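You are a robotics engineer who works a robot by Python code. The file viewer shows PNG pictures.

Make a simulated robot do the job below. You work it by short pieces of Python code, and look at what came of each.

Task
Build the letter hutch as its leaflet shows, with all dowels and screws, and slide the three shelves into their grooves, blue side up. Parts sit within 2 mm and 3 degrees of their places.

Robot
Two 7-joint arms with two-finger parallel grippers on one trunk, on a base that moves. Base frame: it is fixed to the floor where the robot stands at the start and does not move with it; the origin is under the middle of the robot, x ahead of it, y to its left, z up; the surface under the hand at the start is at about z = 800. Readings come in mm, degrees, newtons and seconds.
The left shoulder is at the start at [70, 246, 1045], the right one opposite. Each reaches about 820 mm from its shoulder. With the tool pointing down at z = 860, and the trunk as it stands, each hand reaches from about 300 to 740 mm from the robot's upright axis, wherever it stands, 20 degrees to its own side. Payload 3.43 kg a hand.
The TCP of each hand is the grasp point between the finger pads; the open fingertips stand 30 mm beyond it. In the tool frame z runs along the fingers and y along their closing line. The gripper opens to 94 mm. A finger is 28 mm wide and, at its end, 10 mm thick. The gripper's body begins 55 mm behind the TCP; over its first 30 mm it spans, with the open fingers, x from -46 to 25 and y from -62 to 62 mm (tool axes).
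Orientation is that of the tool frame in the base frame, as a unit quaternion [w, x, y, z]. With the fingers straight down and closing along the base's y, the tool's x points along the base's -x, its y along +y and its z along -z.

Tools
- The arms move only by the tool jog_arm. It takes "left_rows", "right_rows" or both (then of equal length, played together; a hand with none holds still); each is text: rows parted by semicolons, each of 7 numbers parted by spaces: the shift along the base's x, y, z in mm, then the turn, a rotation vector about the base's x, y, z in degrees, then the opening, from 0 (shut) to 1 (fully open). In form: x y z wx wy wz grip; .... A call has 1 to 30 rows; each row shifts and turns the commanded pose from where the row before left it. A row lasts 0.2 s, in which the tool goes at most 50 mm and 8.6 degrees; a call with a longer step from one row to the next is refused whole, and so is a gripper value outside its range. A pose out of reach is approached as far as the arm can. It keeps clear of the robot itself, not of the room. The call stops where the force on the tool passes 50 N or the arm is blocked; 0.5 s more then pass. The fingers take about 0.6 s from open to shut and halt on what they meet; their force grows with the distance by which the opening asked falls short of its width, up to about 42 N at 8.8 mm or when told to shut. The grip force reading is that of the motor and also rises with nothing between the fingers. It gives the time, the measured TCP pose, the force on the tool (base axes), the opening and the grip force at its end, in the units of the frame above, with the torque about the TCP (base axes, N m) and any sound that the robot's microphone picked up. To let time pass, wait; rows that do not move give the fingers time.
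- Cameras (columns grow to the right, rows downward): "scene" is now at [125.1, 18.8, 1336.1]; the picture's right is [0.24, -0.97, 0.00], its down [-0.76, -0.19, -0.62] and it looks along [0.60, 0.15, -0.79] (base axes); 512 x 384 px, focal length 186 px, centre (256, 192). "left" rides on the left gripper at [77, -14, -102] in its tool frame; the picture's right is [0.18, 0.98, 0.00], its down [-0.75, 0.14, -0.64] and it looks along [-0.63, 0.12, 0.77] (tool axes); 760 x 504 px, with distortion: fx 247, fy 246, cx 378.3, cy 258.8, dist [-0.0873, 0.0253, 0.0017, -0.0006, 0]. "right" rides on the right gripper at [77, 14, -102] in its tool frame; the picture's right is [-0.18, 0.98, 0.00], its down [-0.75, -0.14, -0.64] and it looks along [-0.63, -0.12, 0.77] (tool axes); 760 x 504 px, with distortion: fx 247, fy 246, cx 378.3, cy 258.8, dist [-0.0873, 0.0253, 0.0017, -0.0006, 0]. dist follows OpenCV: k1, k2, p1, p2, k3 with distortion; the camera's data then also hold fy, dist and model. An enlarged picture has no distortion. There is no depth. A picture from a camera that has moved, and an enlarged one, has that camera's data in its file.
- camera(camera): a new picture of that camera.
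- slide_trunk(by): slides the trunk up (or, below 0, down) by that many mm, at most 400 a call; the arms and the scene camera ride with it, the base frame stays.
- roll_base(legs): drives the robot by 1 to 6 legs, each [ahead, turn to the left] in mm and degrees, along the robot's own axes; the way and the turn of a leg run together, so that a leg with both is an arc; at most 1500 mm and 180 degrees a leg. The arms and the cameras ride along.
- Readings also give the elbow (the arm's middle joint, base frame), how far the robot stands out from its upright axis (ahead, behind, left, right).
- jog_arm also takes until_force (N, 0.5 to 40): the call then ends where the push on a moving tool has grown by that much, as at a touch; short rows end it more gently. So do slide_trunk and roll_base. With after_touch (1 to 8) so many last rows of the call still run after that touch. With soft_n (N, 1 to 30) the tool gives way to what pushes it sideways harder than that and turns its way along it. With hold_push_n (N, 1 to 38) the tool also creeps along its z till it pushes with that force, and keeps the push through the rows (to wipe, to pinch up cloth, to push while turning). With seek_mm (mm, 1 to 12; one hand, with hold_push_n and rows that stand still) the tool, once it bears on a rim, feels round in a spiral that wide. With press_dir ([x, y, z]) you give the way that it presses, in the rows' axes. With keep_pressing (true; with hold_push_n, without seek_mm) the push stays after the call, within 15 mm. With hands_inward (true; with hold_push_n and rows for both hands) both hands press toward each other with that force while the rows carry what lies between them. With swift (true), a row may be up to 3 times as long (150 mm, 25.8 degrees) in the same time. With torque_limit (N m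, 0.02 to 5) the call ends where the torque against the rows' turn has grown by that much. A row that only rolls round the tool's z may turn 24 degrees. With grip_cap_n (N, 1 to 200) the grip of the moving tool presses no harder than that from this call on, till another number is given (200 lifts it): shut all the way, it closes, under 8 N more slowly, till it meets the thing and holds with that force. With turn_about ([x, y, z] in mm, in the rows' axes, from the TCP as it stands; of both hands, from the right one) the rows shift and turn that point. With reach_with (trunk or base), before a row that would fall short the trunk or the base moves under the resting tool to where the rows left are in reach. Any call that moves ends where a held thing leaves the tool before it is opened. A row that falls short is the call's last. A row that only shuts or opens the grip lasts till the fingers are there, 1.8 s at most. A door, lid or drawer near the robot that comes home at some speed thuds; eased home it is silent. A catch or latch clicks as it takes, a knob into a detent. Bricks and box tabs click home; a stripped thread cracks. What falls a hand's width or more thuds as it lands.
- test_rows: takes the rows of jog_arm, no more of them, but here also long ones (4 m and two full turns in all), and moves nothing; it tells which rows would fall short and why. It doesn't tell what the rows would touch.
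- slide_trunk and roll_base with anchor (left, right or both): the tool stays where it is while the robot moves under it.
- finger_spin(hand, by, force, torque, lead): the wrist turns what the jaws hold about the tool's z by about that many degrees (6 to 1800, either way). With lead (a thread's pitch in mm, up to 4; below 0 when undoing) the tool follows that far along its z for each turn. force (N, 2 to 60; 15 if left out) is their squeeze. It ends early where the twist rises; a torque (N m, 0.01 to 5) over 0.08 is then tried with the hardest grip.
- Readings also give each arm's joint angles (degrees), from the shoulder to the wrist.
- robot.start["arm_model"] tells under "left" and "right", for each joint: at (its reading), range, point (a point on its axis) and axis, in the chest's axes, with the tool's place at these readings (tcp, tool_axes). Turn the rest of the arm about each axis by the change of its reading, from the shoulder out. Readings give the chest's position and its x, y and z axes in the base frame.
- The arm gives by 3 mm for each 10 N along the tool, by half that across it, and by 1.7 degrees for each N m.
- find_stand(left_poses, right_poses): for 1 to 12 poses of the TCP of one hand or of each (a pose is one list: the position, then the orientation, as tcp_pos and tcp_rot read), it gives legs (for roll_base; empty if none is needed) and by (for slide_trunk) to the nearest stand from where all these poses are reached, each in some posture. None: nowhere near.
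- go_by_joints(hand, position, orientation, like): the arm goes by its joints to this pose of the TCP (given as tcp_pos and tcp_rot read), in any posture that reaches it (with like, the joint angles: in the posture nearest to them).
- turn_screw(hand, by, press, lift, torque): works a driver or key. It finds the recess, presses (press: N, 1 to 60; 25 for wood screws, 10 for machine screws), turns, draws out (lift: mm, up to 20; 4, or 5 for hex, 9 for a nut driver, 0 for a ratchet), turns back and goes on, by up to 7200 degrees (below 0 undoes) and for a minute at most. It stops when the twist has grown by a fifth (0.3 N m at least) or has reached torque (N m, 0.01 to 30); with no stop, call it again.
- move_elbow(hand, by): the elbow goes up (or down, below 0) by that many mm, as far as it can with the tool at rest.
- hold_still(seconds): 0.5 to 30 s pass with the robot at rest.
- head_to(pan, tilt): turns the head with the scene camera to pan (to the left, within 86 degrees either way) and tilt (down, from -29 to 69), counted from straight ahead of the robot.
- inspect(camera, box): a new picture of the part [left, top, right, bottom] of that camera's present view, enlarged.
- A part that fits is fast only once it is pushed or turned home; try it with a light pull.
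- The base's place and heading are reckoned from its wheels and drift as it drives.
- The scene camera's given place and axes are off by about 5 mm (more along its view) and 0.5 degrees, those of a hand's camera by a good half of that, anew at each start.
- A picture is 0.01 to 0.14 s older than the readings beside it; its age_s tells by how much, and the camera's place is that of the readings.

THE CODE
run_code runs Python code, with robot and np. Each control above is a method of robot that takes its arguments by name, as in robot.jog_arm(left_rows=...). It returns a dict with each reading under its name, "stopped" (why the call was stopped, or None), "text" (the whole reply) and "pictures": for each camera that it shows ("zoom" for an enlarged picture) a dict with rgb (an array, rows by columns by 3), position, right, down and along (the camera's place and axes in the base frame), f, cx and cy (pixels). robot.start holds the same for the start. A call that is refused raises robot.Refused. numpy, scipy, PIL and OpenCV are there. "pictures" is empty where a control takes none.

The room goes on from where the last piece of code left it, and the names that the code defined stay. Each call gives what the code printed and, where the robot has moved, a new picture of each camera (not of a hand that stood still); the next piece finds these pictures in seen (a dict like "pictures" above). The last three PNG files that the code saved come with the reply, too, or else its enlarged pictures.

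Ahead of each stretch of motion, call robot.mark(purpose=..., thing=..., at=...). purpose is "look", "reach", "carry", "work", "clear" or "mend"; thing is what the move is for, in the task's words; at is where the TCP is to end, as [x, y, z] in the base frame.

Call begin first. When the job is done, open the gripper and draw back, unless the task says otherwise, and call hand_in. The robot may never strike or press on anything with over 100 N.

Request:
begin()

```text
The code runs in /workdir/runs/start0.
t: 0.0
left_tcp_pos: [457.1, 368.5, 1099.3]
left_tcp_rot: [0.0, 0.0, 1.0, 0.0]
left_force: [-0.3, 0.1, -0.1]
left_wrist_torque: [0.03, -0.01, -0.01]
left_opening: 94.1
left_grasp_force: 0.0
left_joint angles: [169.6, -4.0, -23.2, 93.1, 36.2, -94.5, 4.6]
left_elbow: [148.1, 235.9, 1321.4]
right_tcp_pos: [346.5, -93.5, 1099.1]
right_tcp_rot: [0.001, 0.001, 1.0, 0.0]
right_force: [-0.9, 0.0, -1.0]
right_wrist_torque: [0.02, 0.02, -0.01]
right_opening: 94.3
right_grasp_force: 0.1
right_joint angles: [149.1, 36.9, 71.4, 112.4, 102.4, 112.6, -148.3]
right_elbow: [205.6, -397.7, 1252.3]
trunk travel left (down, up): [-625.0, 215.0]
robot x, y, heading: [-0.3, 0.1, -0.0]
stands out: [502.0, 272.0, 431.0, 468.0]
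chest position: [-0.7, 0.7, 1045.0]
chest axes: [[1.0, 0.0, -0.0001], [0.0, 1.0, 0.0], [0.0001, 0.0, 1.0]]
head pan, tilt: [14.1, 52.0]
at 0 s; pictures: scene, right, left
```

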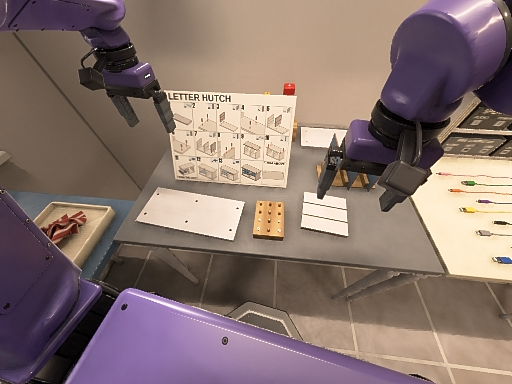

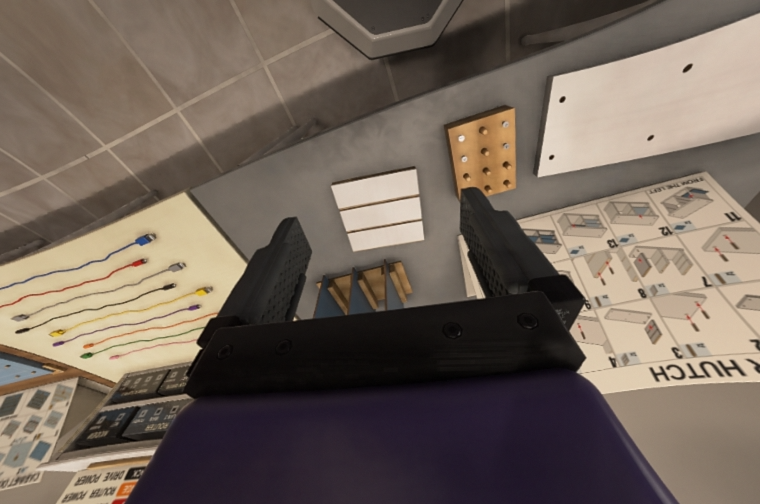

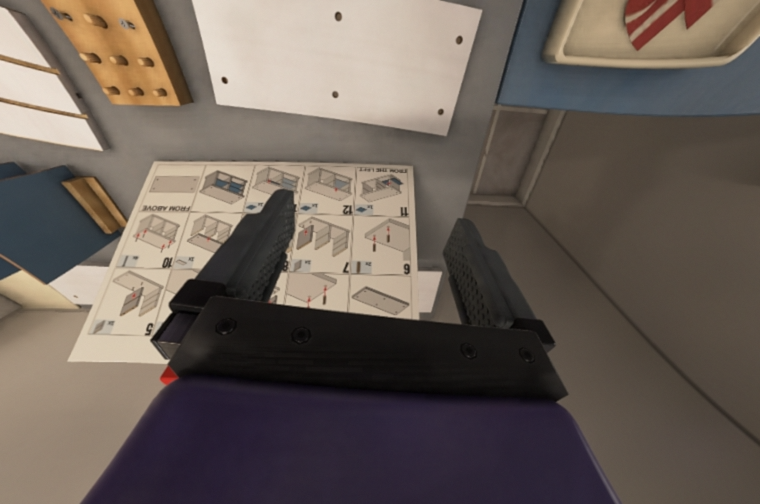

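```python
from PIL import Image
import cv2
print(robot.start.keys())
r = robot.inspect(camera="scene", box=[160,85,305,195])
z=r['pictures']['zoom']
print(z['rgb'].shape, {k:v for k,v in z.items() if k!='rgb'})
print(r['text'])
print(robot.start['arm_model'])
```

```text
dict_keys(['stopped', 'text', 't', 'left_tcp_pos', 'left_tcp_rot', 'left_force', 'left_wrist_torque', 'left_opening', 'left_grasp_force', 'left_joint angles', 'left_elbow', 'right_tcp_pos', 'right_tcp_rot', 'right_force', 'right_wrist_torque', 'right_opening', 'right_grasp_force', 'right_joint angles', 'right_elbow', 'trunk travel left (down, up)', 'robot x, y, heading', 'stands out', 'chest position', 'chest axes', 'head pan, tilt', 'pictures', 'arm_model'])
(384, 512, 3) {'position': array([ 125.1,   18.8, 1336.1]), 'right': array([ 0.2438, -0.9698,  0.    ]), 'down': array([-0.7647, -0.1922, -0.6151]), 'along': array([ 0.5965,  0.1499, -0.7885]), 'f': 647.9, 'cx': 338.0, 'cy': 373.5, 'age_s': 0.046}
3.49 times; it has an f, cx and cy of its own
{'left': {'at': [169.6, -3.98, -23.16, 93.08, 36.23, -94.46, 4.64], 'range': [[-66.0, 170.0], [-23.0, 147.0], [-147.0, 147.0], [2.0, 144.0], [-164.0, 164.0], [-164.0, 164.0], [-172.0, 172.0]], 'point': [[69.9, 177.0, 0.1], [69.9, 246.3, 0.1], [85.5, 240.2, 85.3], [149.0, 237.8, 280.1], [251.9, 278.7, 288.4], [456.2, 368.7, 244.9], [456.2, 368.7, 189.9]], 'axis': [[0.0, -1.0, 0.0], [-0.9836, 0.0, 0.1804], [-0.18, 0.0694, -0.9812], [-0.3753, 0.9172, 0.1337], [-0.8983, -0.3955, 0.1915], [-0.0702, -0.8632, 0.5], [-0.0003, -0.0002, 1.0]], 'slides': [False, False, False, False, False, False, False], 'tcp': [456.2, 368.7, 54.9], 'tool_axes': [[-1.0, 0.0, -0.0003], [0.0, 1.0, 0.0002], [0.0003, 0.0002, -1.0]]}, 'right': {'at': [149.07, 36.89, 71.41, 112.4, 102.41, 112.58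, -148.31], 'range': [[-66.0, 170.0], [-23.0, 147.0], [-147.0, 147.0], [2.0, 144.0], [-164.0, 164.0], [-164.0, 164.0], [-172.0, 172.0]], 'point': [[69.9, -177.1, 0.1], [69.9, -246.3, 0.1], [105.6, -298.4, 59.7], [205.7, -397.6, 208.4], [262.6, -306.0, 234.9], [345.9, -94.6, 243.6], [346.0, -94.6, 188.6]], 'axis': [[0.0, -1.0, 0.0], [0.8579, 0.0, -0.5138], [0.411, -0.6003, 0.6861], [-0.7148, 0.255, 0.6512], [0.3665, 0.9296, 0.0383], [-0.4534, 0.7374, -0.5006], [0.0011, 0.0001, -1.0]], 'slides': [False, False, False, False, False, False, False], 'tcp': [346.1, -94.6, 53.6], 'tool_axes': [[-1.0, 0.0013, -0.0011], [0.0013, 1.0, 0.0001], [0.0011, 0.0001, -1.0]]}}
at 0 s; pictures: 002_zoom.png
```

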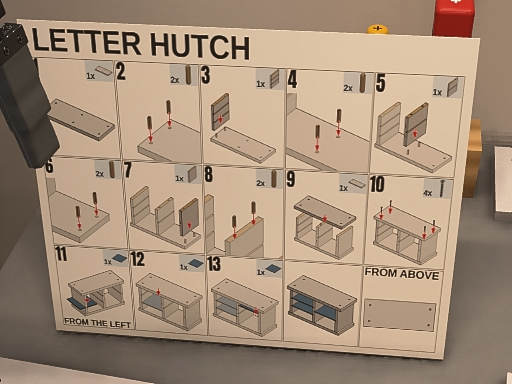

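```python
import os
def zoom(cam, box, name=None, scale=2):
    r = robot.inspect(camera=cam, box=[int(round(b)) for b in box])
    z=r['pictures']['zoom']
    if name:
        im=Image.fromarray(z['rgb'])
        if scale!=1: im=im.resize((int(im.width*scale),int(im.height*scale)),Image.LANCZOS)
        im.save(name)
    return z
zoom('scene',[165,98,235,150],'a.png')
zoom('scene',[225,98,295,150],'b.png')
zoom('scene',[165,138,235,190],'c.png')
```

```text
at 0 s; pictures: a.png, b.png, c.png
```

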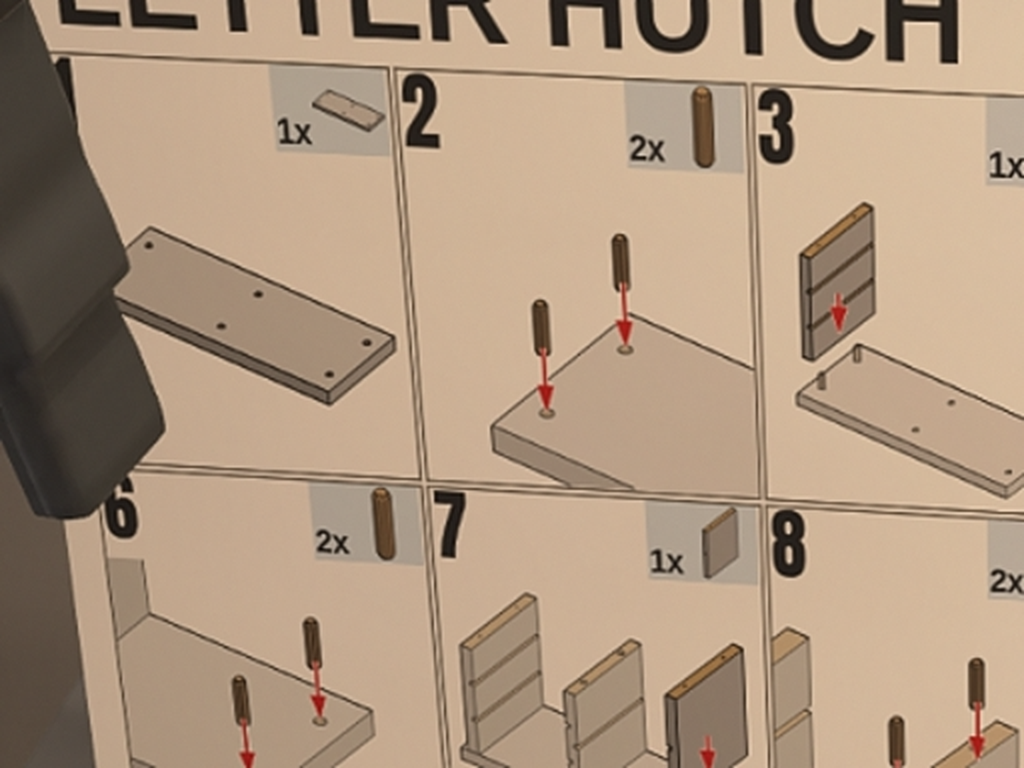

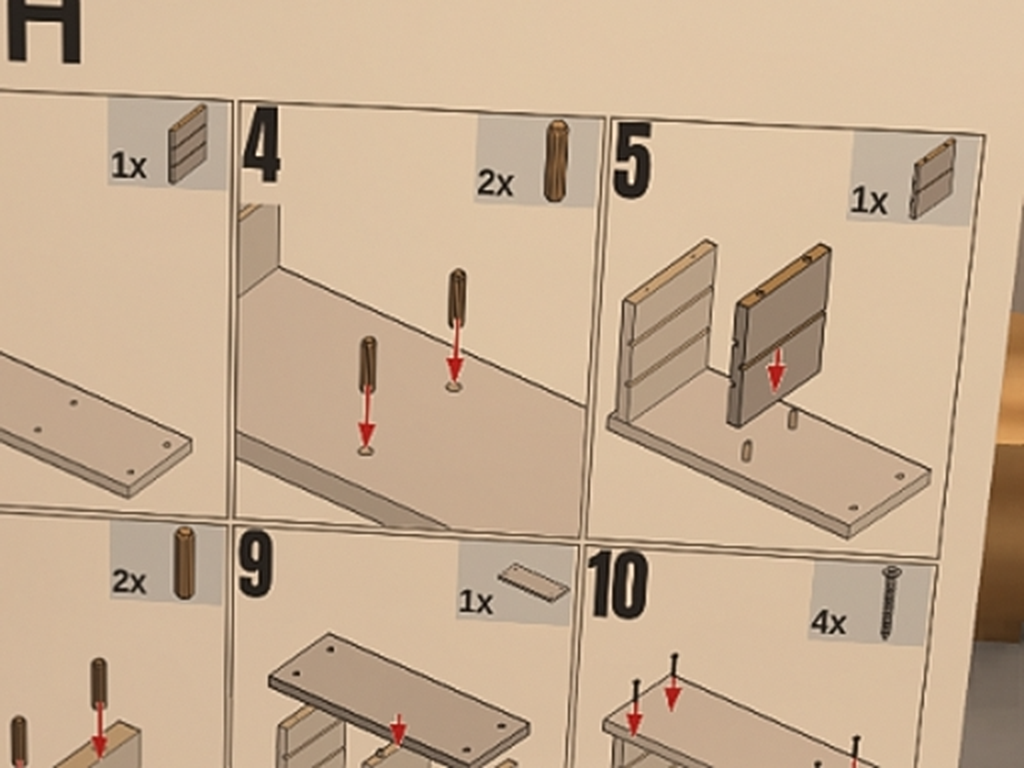

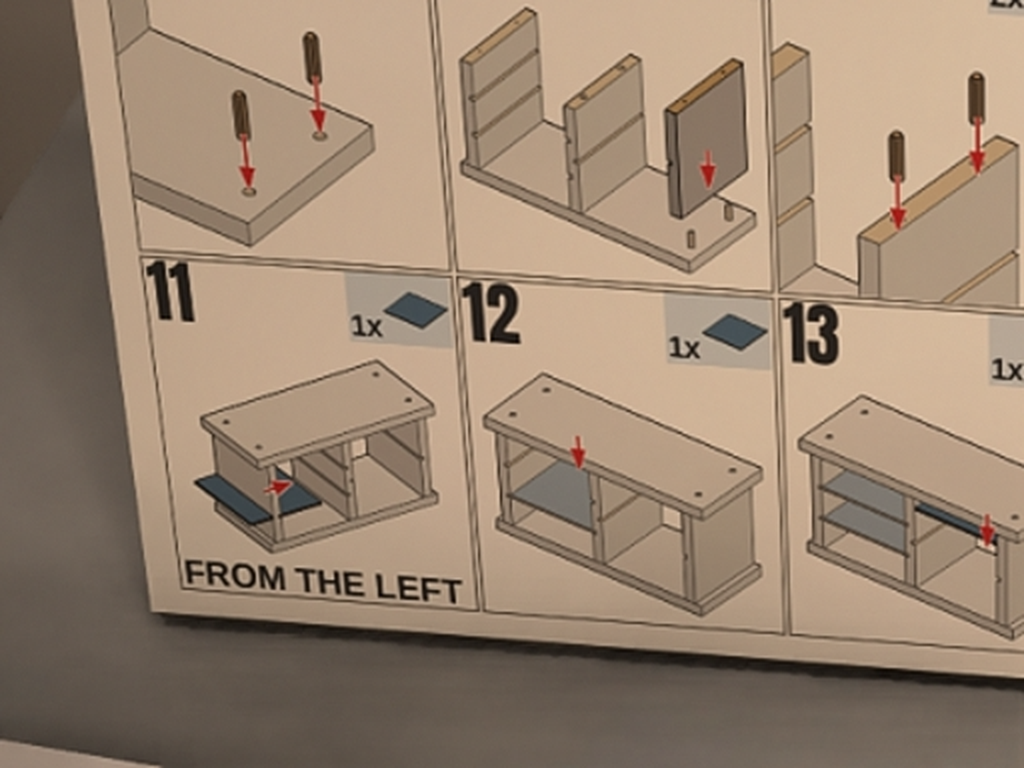

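```python
zoom('scene',[225,138,295,190],'a.png')
zoom('scene',[125,170,365,260],'b.png')
zoom('scene',[255,75,395,210],'c.png')
```

```text
at 0 s; pictures: a.png, b.png, c.png
```

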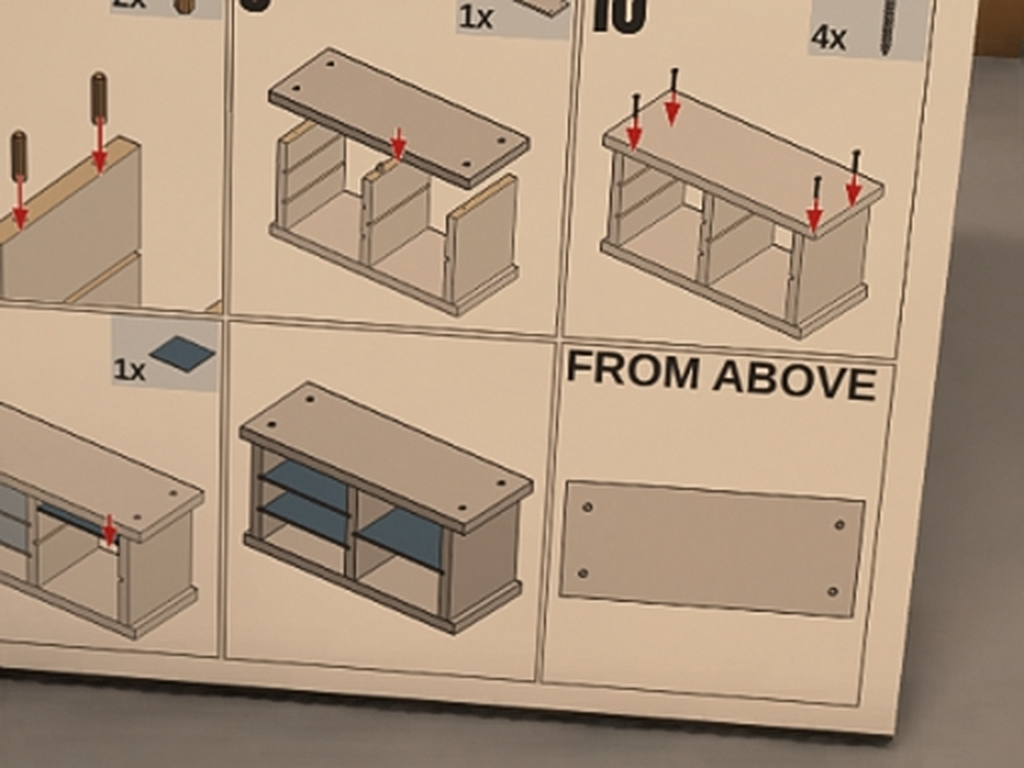

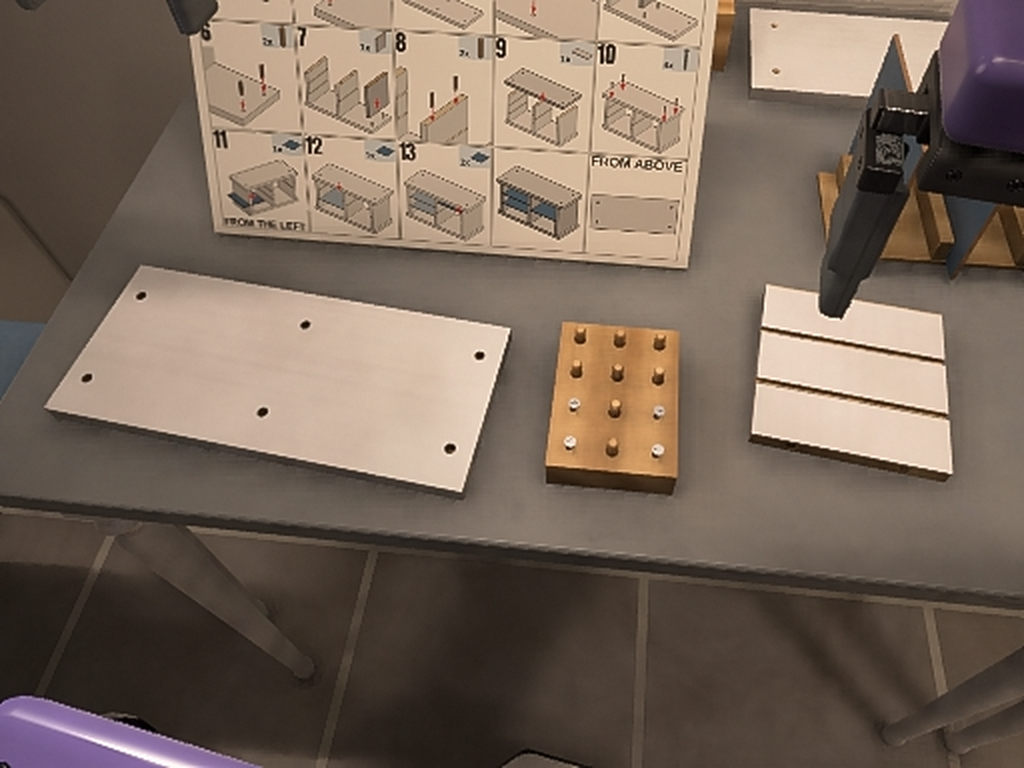

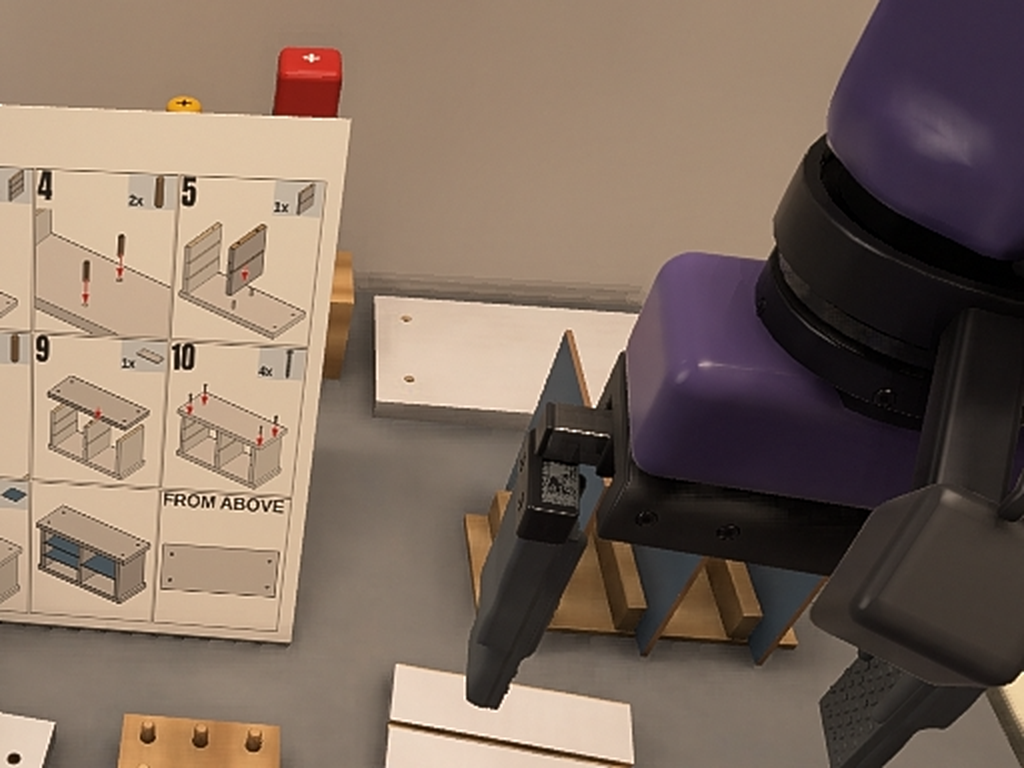

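```python
def ray(p,u,v):
    if 'dist' in p and p.get('dist') is not None and np.any(p['dist']):
        K=np.array([[p['f'],0,p['cx']],[0,p.get('fy',p['f']),p['cy']],[0,0,1.]])
        x,y=cv2.undistortPointsIter(np.array([[[u,v]]],float),K,np.array(p['dist'],float),None,None,(3,100,1e-9))[0,0]
    else:
        x=(u-p['cx'])/p['f']; y=(v-p['cy'])/p.get('fy',p['f'])
    d=np.array(p['right'])*x+np.array(p['down'])*y+np.array(p['along'])
    return np.array(p['position'],float), d/np.linalg.norm(d)
def onz(p,u,v,z):
    o,d=ray(p,u,v); return o+d*(z-o[2])/d[2]
def proj(p,X):
    X=np.atleast_2d(np.array(X,float))-p['position']
    c=np.stack([X@p['right'],X@p['down'],X@p['along']],1)
    x=c[:,0]/c[:,2]; y=c[:,1]/c[:,2]
    if 'dist' in p and p.get('dist') is not None:
        k1,k2,p1,p2,k3=p['dist']; r2=x*x+y*y; k=1+k1*r2+k2*r2**2+k3*r2**3
        x,y=x*k+2*p1*x*y+p2*(r2+2*x*x), y*k+p1*(r2+2*y*y)+2*p2*x*y
    return np.stack([x*p['f']+p['cx'],y*p.get('fy',p['f'])+p['cy']],1)
def tri(rays):
    A=np.zeros((3,3));b=np.zeros(3)
    for o,d in rays:
        M=np.eye(3)-np.outer(d,d);A+=M;b+=M@o
    X=np.linalg.solve(A,b)
    return X,[float(np.linalg.norm(np.cross(X-o,d))) for o,d in rays]
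np.set_printoptions(precision=1,suppress=True,linewidth=150)
P0=robot.start['pictures']
for k in P0: print(k,{a:b for a,b in P0[k].items() if a!='rgb'})
S=P0['scene']
for n,uv in dict(base_fl=(136,220),base_fr=(234,240),base_br=(245,202),base_bl=(158,187),tab_fl=(113,240),tab_fr=(446,274),leaf_l=(175,180),leaf_r=(287,188),blk=(268,238),side=(301,228),top=(301,146),rack=(317,165)).items():
    print(n,onz(S,*uv,805))
zoom('left',[0,130,300,400],'a.png',1.3)
zoom('right',[280,80,580,330],'b.png',1.3)
zoom('left',[340,150,540,350],'c.png',1.3)
```

```text
scene {'position': array([ 125.1,   18.8, 1336.1]), 'right': array([ 0.2, -1. ,  0. ]), 'down': array([-0.8, -0.2, -0.6]), 'along': array([ 0.6,  0.1, -0.8]), 'f': 185.6, 'cx': 256.0, 'cy': 192.0, 'age_s': 0.046}
right {'position': array([ 268.1,  -79.6, 1199.4]), 'right': array([0.2, 1. , 0. ]), 'down': array([ 0.8, -0.1,  0.6]), 'along': array([ 0.6, -0.1, -0.8]), 'f': 247.0, 'cx': 378.3, 'cy': 258.8, 'fy': 246.0, 'dist': array([-0.1,  0. ,  0. , -0. ,  0. ]), 'model': 'radial', 'age_s': 0.034}
left {'position': array([ 378.9,  353.5, 1200.1]), 'right': array([-0.2,  1. , -0. ]), 'down': array([0.8, 0.1, 0.6]), 'along': array([ 0.6,  0.1, -0.8]), 'f': 247.0, 'cx': 378.3, 'cy': 258.8, 'fy': 246.0, 'dist': array([-0.1,  0. ,  0. , -0. ,  0. ]), 'model': 'radial', 'age_s': 0.042}
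base_fl [320.1 469.5 805. ]
base_fr [332.4 139.4 805. ]
base_br [474.7 146.2 805. ]
base_bl [461.1 477.8 805. ]
tab_fl [243.3 493.8 805. ]
tab_fr [ 379.7 -446.   805. ]
leaf_l [507.8 434.2 805. ]
leaf_r [572.9  13.4 805. ]
blk [363.7  41.1 805. ]
side [421.9 -52.9 805. ]
top [830.8 -12.6 805. ]
rack [723.7 -88.2 805. ]
at 0 s; pictures: a.png, b.png, c.png
```

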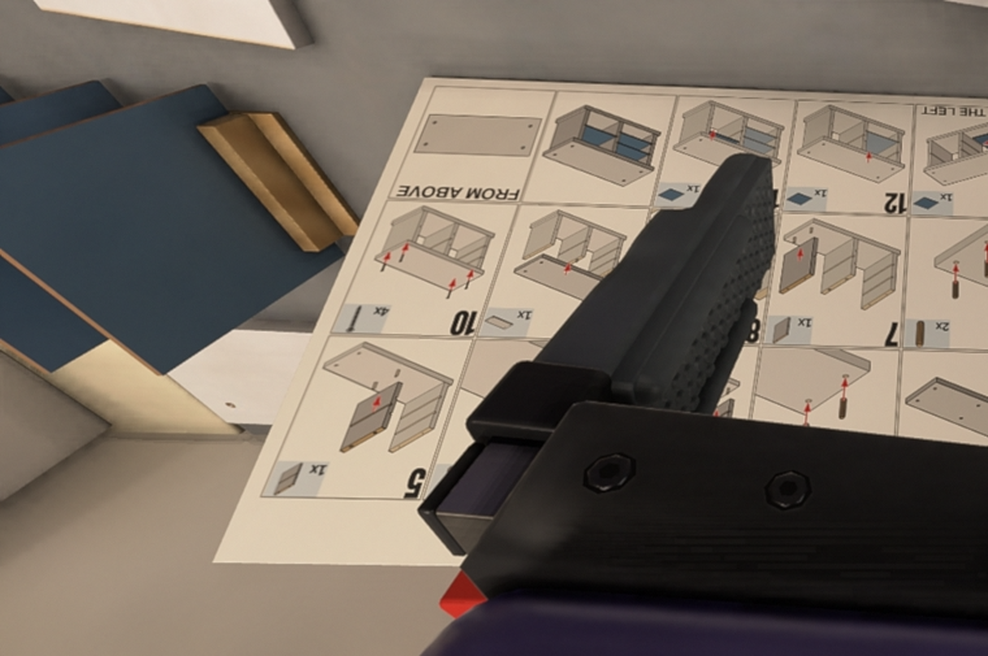

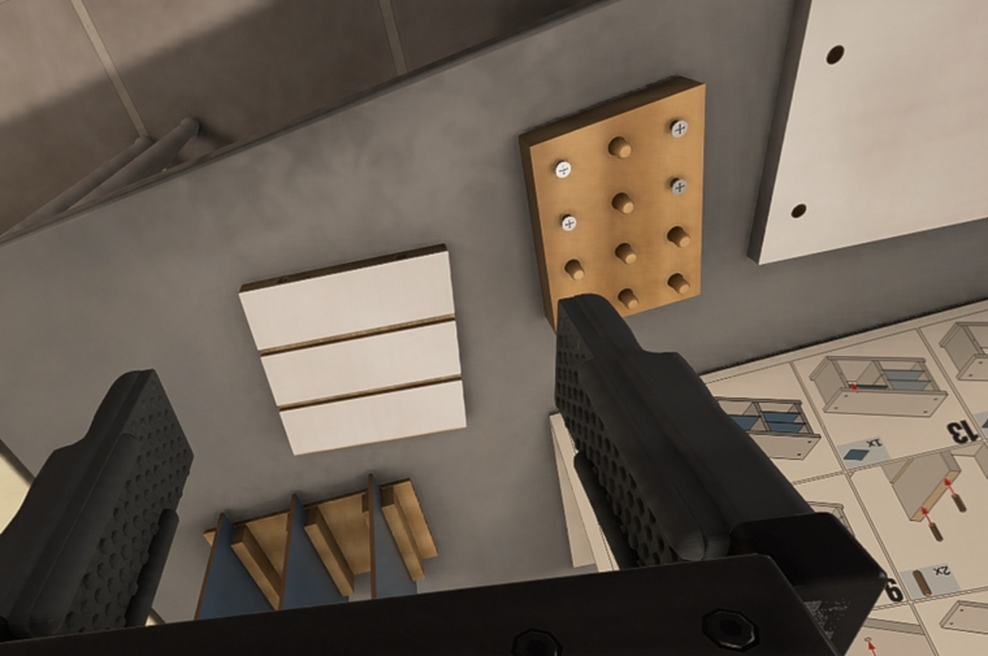

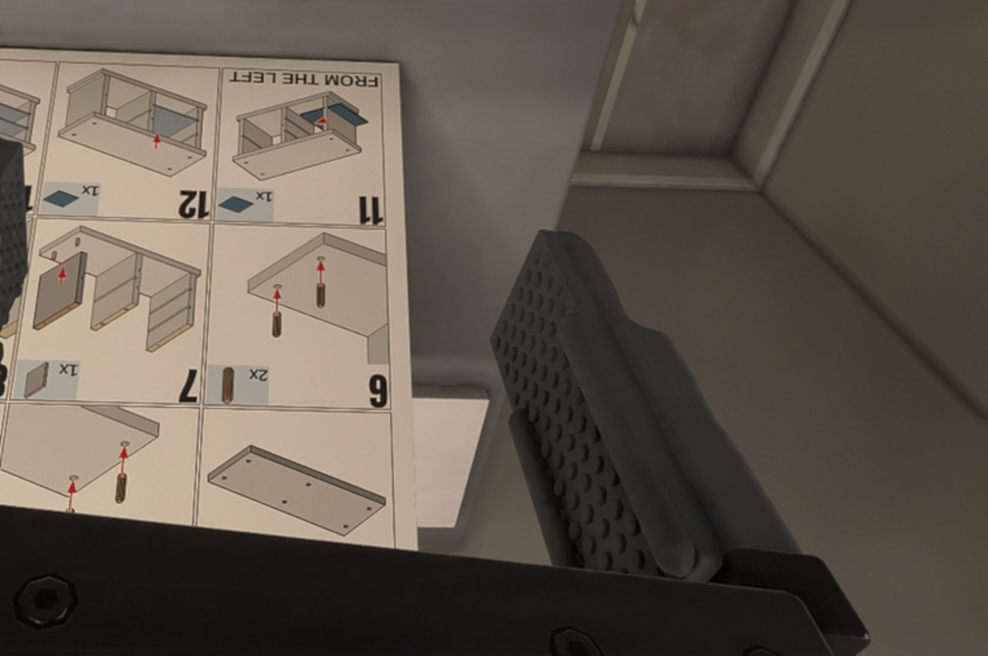

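```python
np.set_printoptions(precision=2,suppress=True,linewidth=150)
Z1=zoom('scene',[295,185,359,241],'a.png',2)
Z2=zoom('right',[320,150,445,260],'b.png',1.5)
Z3=zoom('left',[0,0,200,160],'c.png',1.5)
for z in (Z1,Z2,Z3): print(z['rgb'].shape,z['f'],z['cx'],z['cy'],z['along'])
```

```text
(384, 512, 3) 1272.7 -230.9 48.0 [ 0.6   0.15 -0.79]
(505, 760, 3) 1099.7 360.3 499.2 [ 0.63 -0.12 -0.77]
(505, 760, 3) 702.3 1211.3 803.1 [ 0.63  0.12 -0.77]
at 0 s; pictures: a.png, b.png, c.png
```

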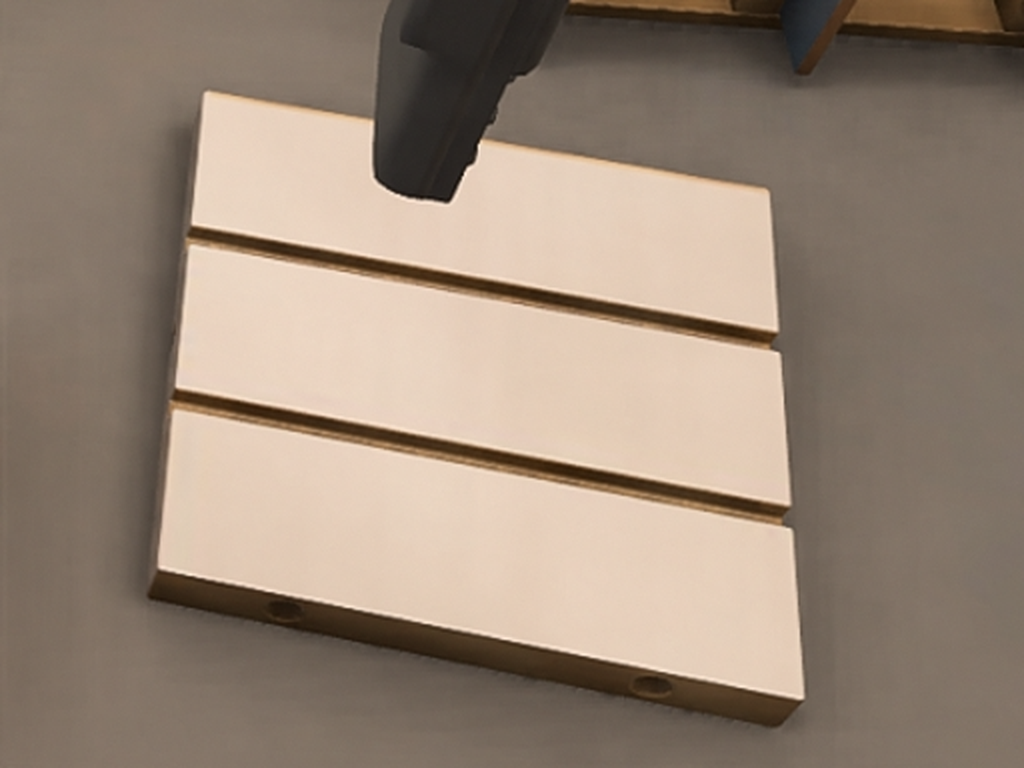

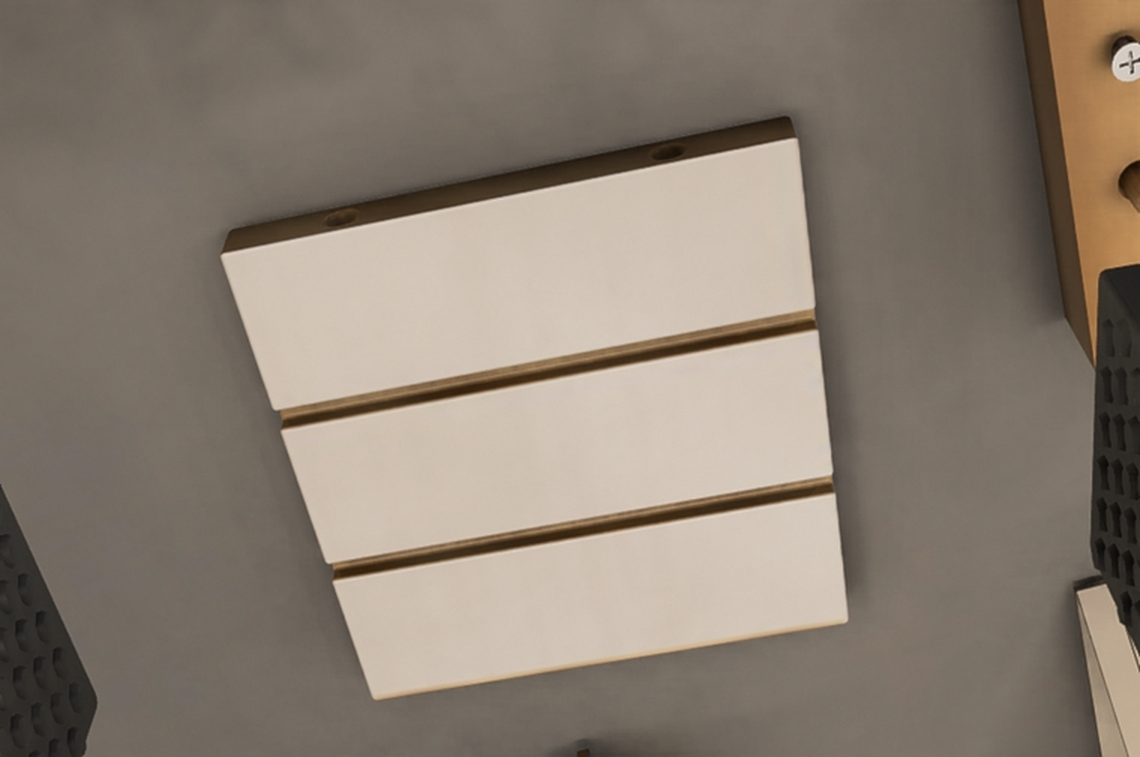

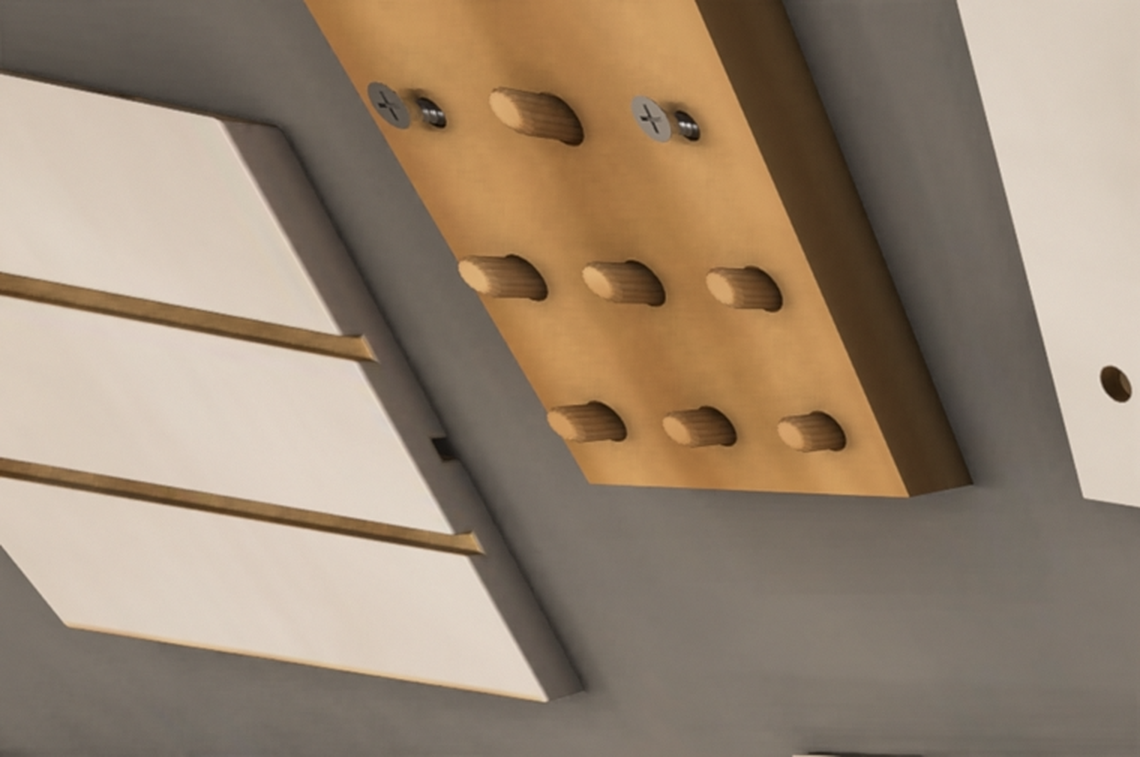

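```python
def zr(z,u,v,s): return ray(z,(u+0.5)/s-0.5,(v+0.5)/s-0.5)
pts=dict(FL=[(Z1,158,568,2),(Z2,798,139,1.5),(Z3,219,118,1.5)],FR=[(Z1,805,698,2),(Z2,221,254,1.5)],BL=[(Z1,204,91,2),(Z2,848,622,1.5),(Z3,547,702,1.5)],BR=[(Z1,770,189,2),(Z2,374,699,1.5),(Z3,67,626,1.5)],
FLb=[(Z1,148,596,2),(Z2,791,116,1.5),(Z3,279,126,1.5)],h1=[(Z1,286,610,2),(Z2,667,152,1.5)],h2=[(Z1,652,686,2),(Z2,342,217,1.5)],
g1a=[(Z1,170,400,2),(Z2,816,308,1.5),(Z3,337,334,1.5)],g2a=[(Z1,187,243,2),(Z2,833,474,1.5),(Z3,451,533,1.5)])
for k,v in pts.items(): print(k,*tri([zr(*a) for a in v]))
Z4=zoom('scene',[130,170,250,260],'a.png',2)
Z5=zoom('left',[185,0,495,150],'b.png',1.5)
Z6=zoom('right',[520,0,760,190],'c.png',1.5)
```

```text
FL [413.74 -48.23 824.21] [3.1694094455783675, 3.0431002751620637, 0.945010915179747]
FR [ 398.51 -173.72  860.63] [0.07971699505832022, 0.07971699505819359]
BL [552.07 -46.31 823.71] [3.4563758847436454, 3.5519009288023335, 0.6825831139894213]
BR [ 554.77 -184.39  823.52] [3.9355482946645624, 4.1806945190836355, 0.6875026459475629]
FLb [413.61 -48.35 810.73] [3.406629819904976, 3.450477914107797, 1.0762683577073295]
h1 [402.68 -76.03 841.33] [1.161426227127842, 1.161426227127785]
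h2 [ 399.84 -148.12  849.45] [0.3630388237426816, 0.36303882374263824]
g1a [455.95 -47.01 825.54] [3.802950105812946, 3.8122431335426077, 0.8475310369528616]
g2a [503.22 -46.68 824.31] [3.2680211415157525, 3.4511924418482374, 0.7363062483465962]
at 0 s; pictures: a.png, b.png, c.png
```

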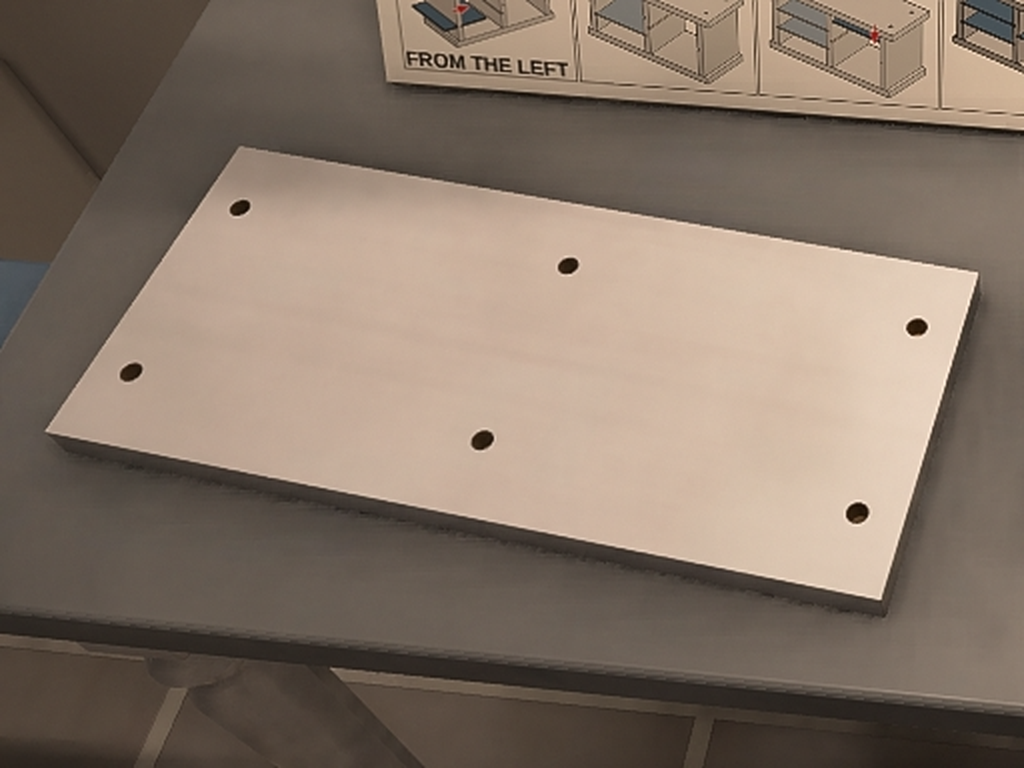

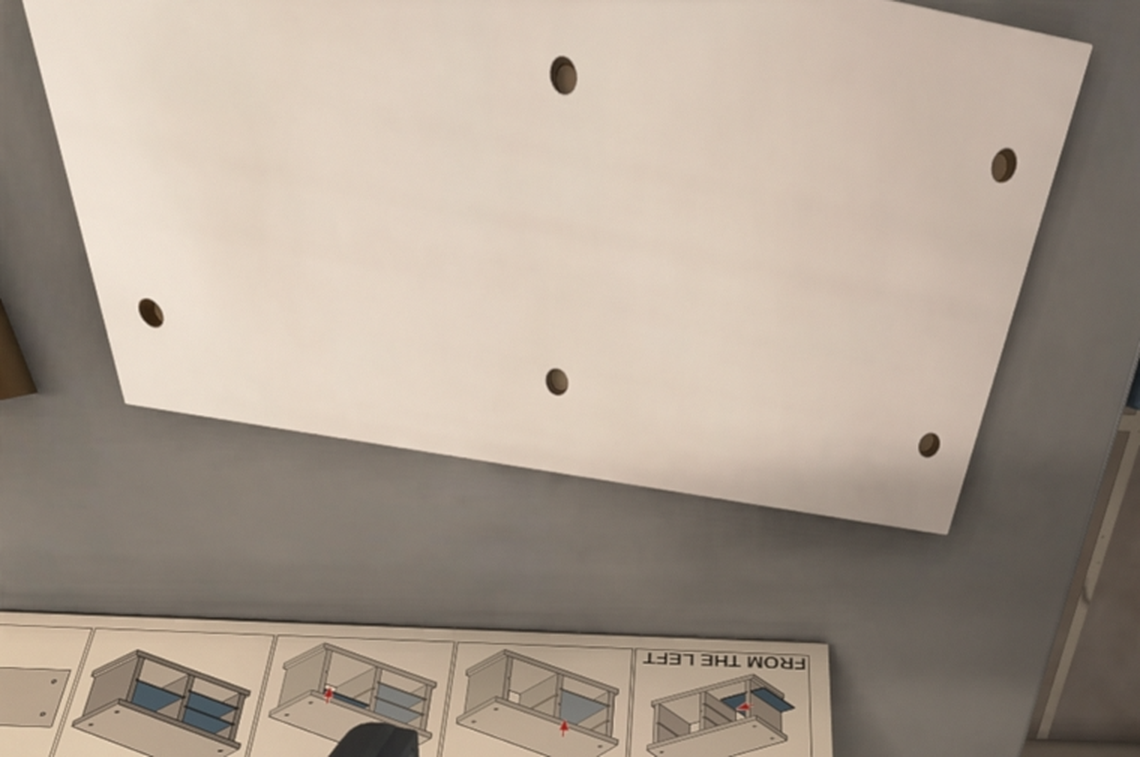

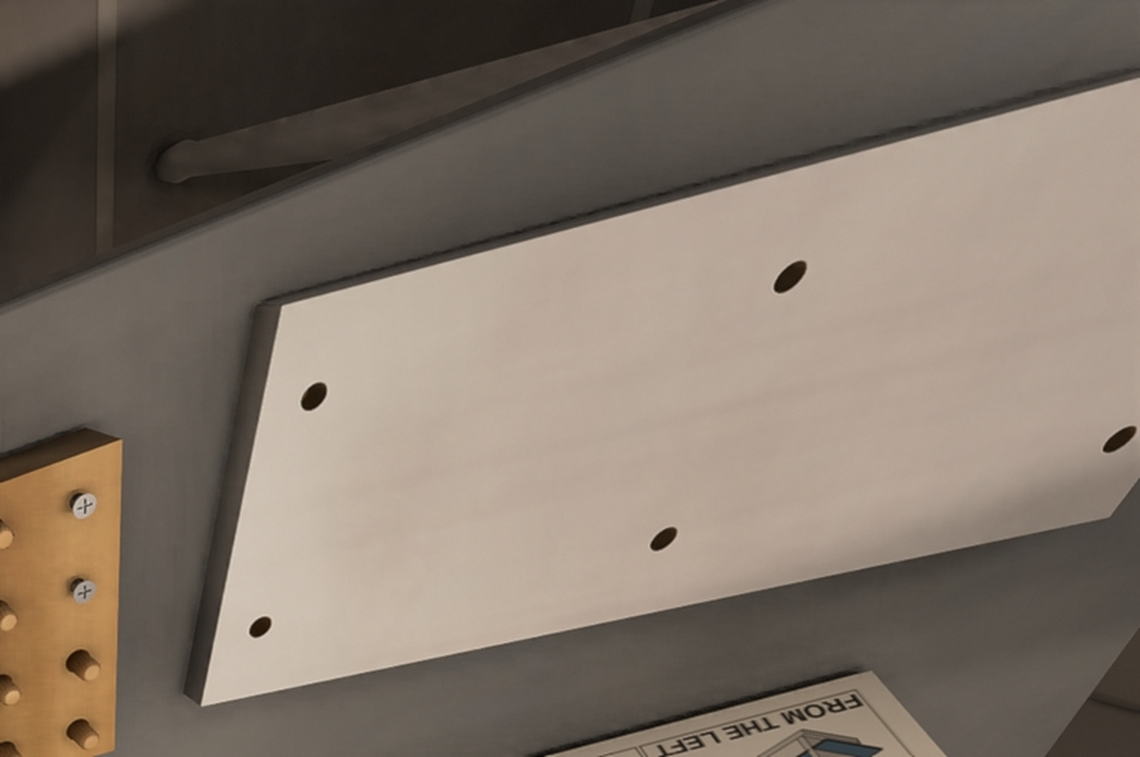

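```python
from scipy.optimize import least_squares
from scipy.spatial.transform import Rotation as Rot
OBS=[]   # (cam, pic-geometry, u, v, name, sigma_px)
CAL={c:np.zeros(6) for c in ('scene','left','right')}
def geo(p,cam): 
    g={k:(np.array(v,float) if k in('position','right','down','along','dist') and v is not None else v) for k,v in p.items() if k!='rgb'}; g['cam']=cam; return g
def corr(g,cal=None):
    cal=CAL[g['cam']] if cal is None else cal
    R=np.stack([g['right'],g['down'],g['along']],1)
    U,_,Vt=np.linalg.svd(R); R=U@Vt
    R2=R@Rot.from_rotvec(np.radians(cal[3:])).as_matrix()
    h=dict(g); h['position']=g['position']+R@cal[:3]; h['right'],h['down'],h['along']=R2.T
    return h
_zoom=zoom
def zoom(cam,box,name=None,scale=1.5):
    z=_zoom(cam,box,name,scale); z['cam']=cam; z['s']=scale; return z
for z,c,s in((Z1,'scene',2),(Z2,'right',1.5),(Z3,'left',1.5),(Z4,'scene',2),(Z5,'left',1.5),(Z6,'right',1.5)): z['cam']=c; z['s']=s
def ob(z,name,u,v,sig=0.7,s=None):
    s=z.get('s',1) if s is None else s
    OBS.append((geo(z,z['cam']),u/s,v/s,name,sig))
def blob(z,u,v,rad=14,s=None,dark=True):
    s=z.get('s',1) if s is None else s
    g=z['rgb'].astype(float).mean(2); u0,v0=int(u/s),int(v/s)
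    x0,y0=max(0,u0-rad),max(0,v0-rad)
    w=g[y0:v0+rad+1,x0:u0+rad+1]
    bg=np.median(np.r_[w[0],w[-1],w[:,0],w[:,-1]])
    k=8
    W=cv2.resize(w,None,fx=k,fy=k,interpolation=cv2.INTER_CUBIC)
    c=W[int((v/s-y0)*k),int((u/s-x0)*k)]
    thr=(bg+c)/2 if dark is True else dark*bg
    m=(W<thr).astype(np.uint8)
    n,l=cv2.connectedComponents(m); m=(l==l[int((v/s-y0)*k),int((u/s-x0)*k)]).astype(np.uint8)
    cs,_=cv2.findContours(m,cv2.RETR_EXTERNAL,cv2.CHAIN_APPROX_NONE); c=max(cs,key=len)
    (a,b),(A,B),an=cv2.fitEllipse(c)
    return ((a+.5)/k+x0)*s,((b+.5)/k+y0)*s,A/k,B/k
PT={}
def solve(verbose=True,extra=None):
    names=sorted({o[3] for o in OBS})
    names=[n for n in names if sum(o[3]==n for o in OBS)>=2]
    obs=[o for o in OBS if o[3] in names]
    x0=[CAL[c] for c in('scene','left','right')]
    for n in names: x0.append(tri([ray(corr(o[0]),o[1],o[2]) for o in obs if o[3]==n])[0])
    x0=np.concatenate(x0); idx={n:18+3*i for i,n in enumerate(names)}
    ci=dict(scene=0,left=6,right=12)
    sg=np.array([4,4,7,.4,.4,.4]+[2.2,2.2,3.5,.25,.25,.25]*2)
    # group by picture
    groups={}
    for o in obs: groups.setdefault((o[0]['cam'],tuple(o[0]['position']),tuple(o[0]['along']),o[0]['f'],o[0]['cx'],o[0]['cy']),[]).append(o)
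    def res(x):
        r=[x[:18]/sg]
        for os_ in groups.values():
            g=os_[0][0]; h=corr(g,x[ci[g['cam']]:ci[g['cam']]+6])
            X=np.array([x[idx[o[3]]:idx[o[3]]+3] for o in os_])
            uv=proj(h,X); dist=np.linalg.norm(X-h['position'],axis=1)
            sig=np.array([np.hypot(o[4],0.15*g['f']/d) for o,d in zip(os_,dist)])
            r.append(((uv-np.array([[o[1],o[2]] for o in os_]))/sig[:,None]).ravel())
        if extra: r.append(np.array(extra({n:x[i:i+3] for n,i in idx.items()})))
        return np.concatenate(r)
    s=least_squares(res,x0,loss='soft_l1',f_scale=2)
    for c in ci: CAL[c]=s.x[ci[c]:ci[c]+6].copy()
    for n in names: PT[n]=s.x[idx[n]:idx[n]+3].copy()
    cov=np.linalg.inv(s.jac.T@s.jac); sd=np.sqrt(np.diag(cov))
    if verbose:
        print('rms',np.sqrt(np.mean(s.fun**2)))
        for c in ci: print(c,CAL[c],'sd',sd[ci[c]:ci[c]+6])
        k=18
        for os_ in groups.values():
            for o in os_:
                if np.abs(s.fun[k:k+2]).max()>3: print('  bad',o[0]['cam'],o[3],s.fun[k:k+2])
                k+=2
        if verbose is True:
            for n in names: print(n,PT[n],sd[idx[n]:idx[n]+3])
    return s
for k,v in pts.items():
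    for z,u,vv,s in v: ob(z,'dv_'+k,u,vv,1.0)
H={'hLb':[(Z4,240,207),(Z5,929,444),(Z6,1119,439)],'hLf':[(Z4,131,372),(Z5,1003,165)],'hMb':[(Z4,568,265),(Z5,557,381),(Z6,663,538)],'hMf':[(Z4,483,440),(Z5,563,75),(Z6,790,276)],'hRb':[(Z4,917,327),(Z5,151,312),(Z6,260,627),(Z3,1116,384)],'hRf':[(Z4,857,513),(Z6,314,396)]}
for n,l in H.items():
    for z,u,v in l:
        b=blob(z,u,v,18,dark=0.75); ob(z,n,b[0],b[1],0.3); print(n,np.array(b))
for n,l in {'bBL':[(Z4,241,146),(Z5,948,535),(Z6,1110,517)],'bBR':[(Z4,978,273),(Z5,125,404),(Z6,202,706),(Z3,1083,498)],'bFL':[(Z4,46,432),(Z5,1092,44)],'bFR':[(Z4,882,600),(Z6,281,305)],'bFRb':[(Z4,884,616),(Z6,258,305)]}.items():
    for z,u,v in l: ob(z,n,u,v,0.8)
def flat(P):
    r=[]
    for n in ['hLb','hLf','hMb','hMf','hRb','hRf','bBL','bBR','bFL','bFR']: r.append((P[n][2]-P['hMb'][2])/0.1)
    for n in ['dv_FR','dv_BL','dv_BR','dv_g1a','dv_g2a']: r.append((P[n][2]-P['dv_FL'][2])/0.1)
    r.append((P['bFRb'][2]-P['dv_FLb'][2])/0.3)
    return r
s=solve(extra=flat)
```

```text
hLb [240.15 207.87   7.17  11.06]
hLb [929.25 445.66  13.71  17.27]
hLb [1119.67  439.87   10.13   27.22]
hLf [131.22 372.3    8.11  12.4 ]
hLf [1004.14  165.61   16.4    23.95]
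hMb [568.36 265.96   7.96  10.82]
hMb [556.85 382.19  14.7   18.48]
hMb [663.78 539.41  10.47  21.74]
hMf [482.47 440.35   9.14  12.12]
hMf [563.43  75.56  17.89  26.13]
hMf [790.32 277.19  12.92  28.33]
hRb [916.99 327.4    8.75  10.89]
hRb [151.03 313.28  13.91  21.84]
hRb [260.42 627.59  10.92  17.51]
hRb [1115.93  384.43   17.56   27.52]
hRf [857.48 513.11  10.47  11.86]
hRf [314.08 396.9   13.38  22.22]
rms 0.44909220658538646
scene [ 0.3   0.9  -1.18 -0.26 -0.38  0.17] sd [1.9  2.2  2.67 0.18 0.16 0.13]
left [ 0.2  -0.82  0.27  0.06  0.01  0.14] sd [2.09 1.79 2.55 0.18 0.13 0.15]
right [ 0.22  1.08  0.   -0.05 -0.08 -0.07] sd [2.03 1.71 2.4  0.14 0.13 0.13]
  bad scene dv_g1a [1.51 3.33]
bBL [444.45 465.48 822.73] [2.6  3.05 3.62]
bBR [457.64 145.72 822.74] [2.45 1.66 3.62]
bFL [306.59 459.28 822.73] [2.25 2.99 3.62]
bFR [319.18 139.5  822.73] [2.06 1.6  3.62]
bFRb [319.56 140.17 808.23] [2.08 1.68 3.82]
dv_BL [550.77 -45.33 822.26] [2.97 2.14 3.7 ]
dv_BR [ 553.2  -183.25  822.25] [3.08 2.9  3.71]
dv_FL [412.69 -47.37 822.27] [2.35 2.03 3.7 ]
dv_FLb [412.57 -47.59 808.25] [2.36 2.05 3.82]
dv_FR [ 414.78 -185.36  822.27] [2.44 2.82 3.71]
dv_g1a [454.9  -46.75 822.31] [2.5  2.06 3.71]
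dv_g2a [502.17 -45.97 822.27] [2.71 2.1  3.7 ]
dv_h1 [412.99 -77.22 814.94] [2.6  2.19 4.53]
dv_h2 [ 414.04 -156.07  814.8 ] [2.82 2.76 4.99]
hLb [415.85 447.1  822.73] [2.46 2.91 3.63]
hLf [336.77 443.85 822.72] [2.26 2.87 3.62]
hMb [421.69 304.43 822.73] [2.36 2.09 3.62]
hMf [342.5  301.18 822.7 ] [2.15 2.06 3.62]
hRb [427.55 161.56 822.74] [2.32 1.64 3.62]
hRf [348.24 158.29 822.73] [2.09 1.59 3.62]
at 0 s; pictures: none, as the robot has not moved
```

```python
Z7=zoom('scene',[150,75,310,195],'a.png',2)
Z8=zoom('left',[40,140,460,420],'b.png',1.5)
Z9=zoom('right',[400,150,760,410],'c.png',1.5)
```

```text
at 0 s; pictures: a.png, b.png, c.png
```

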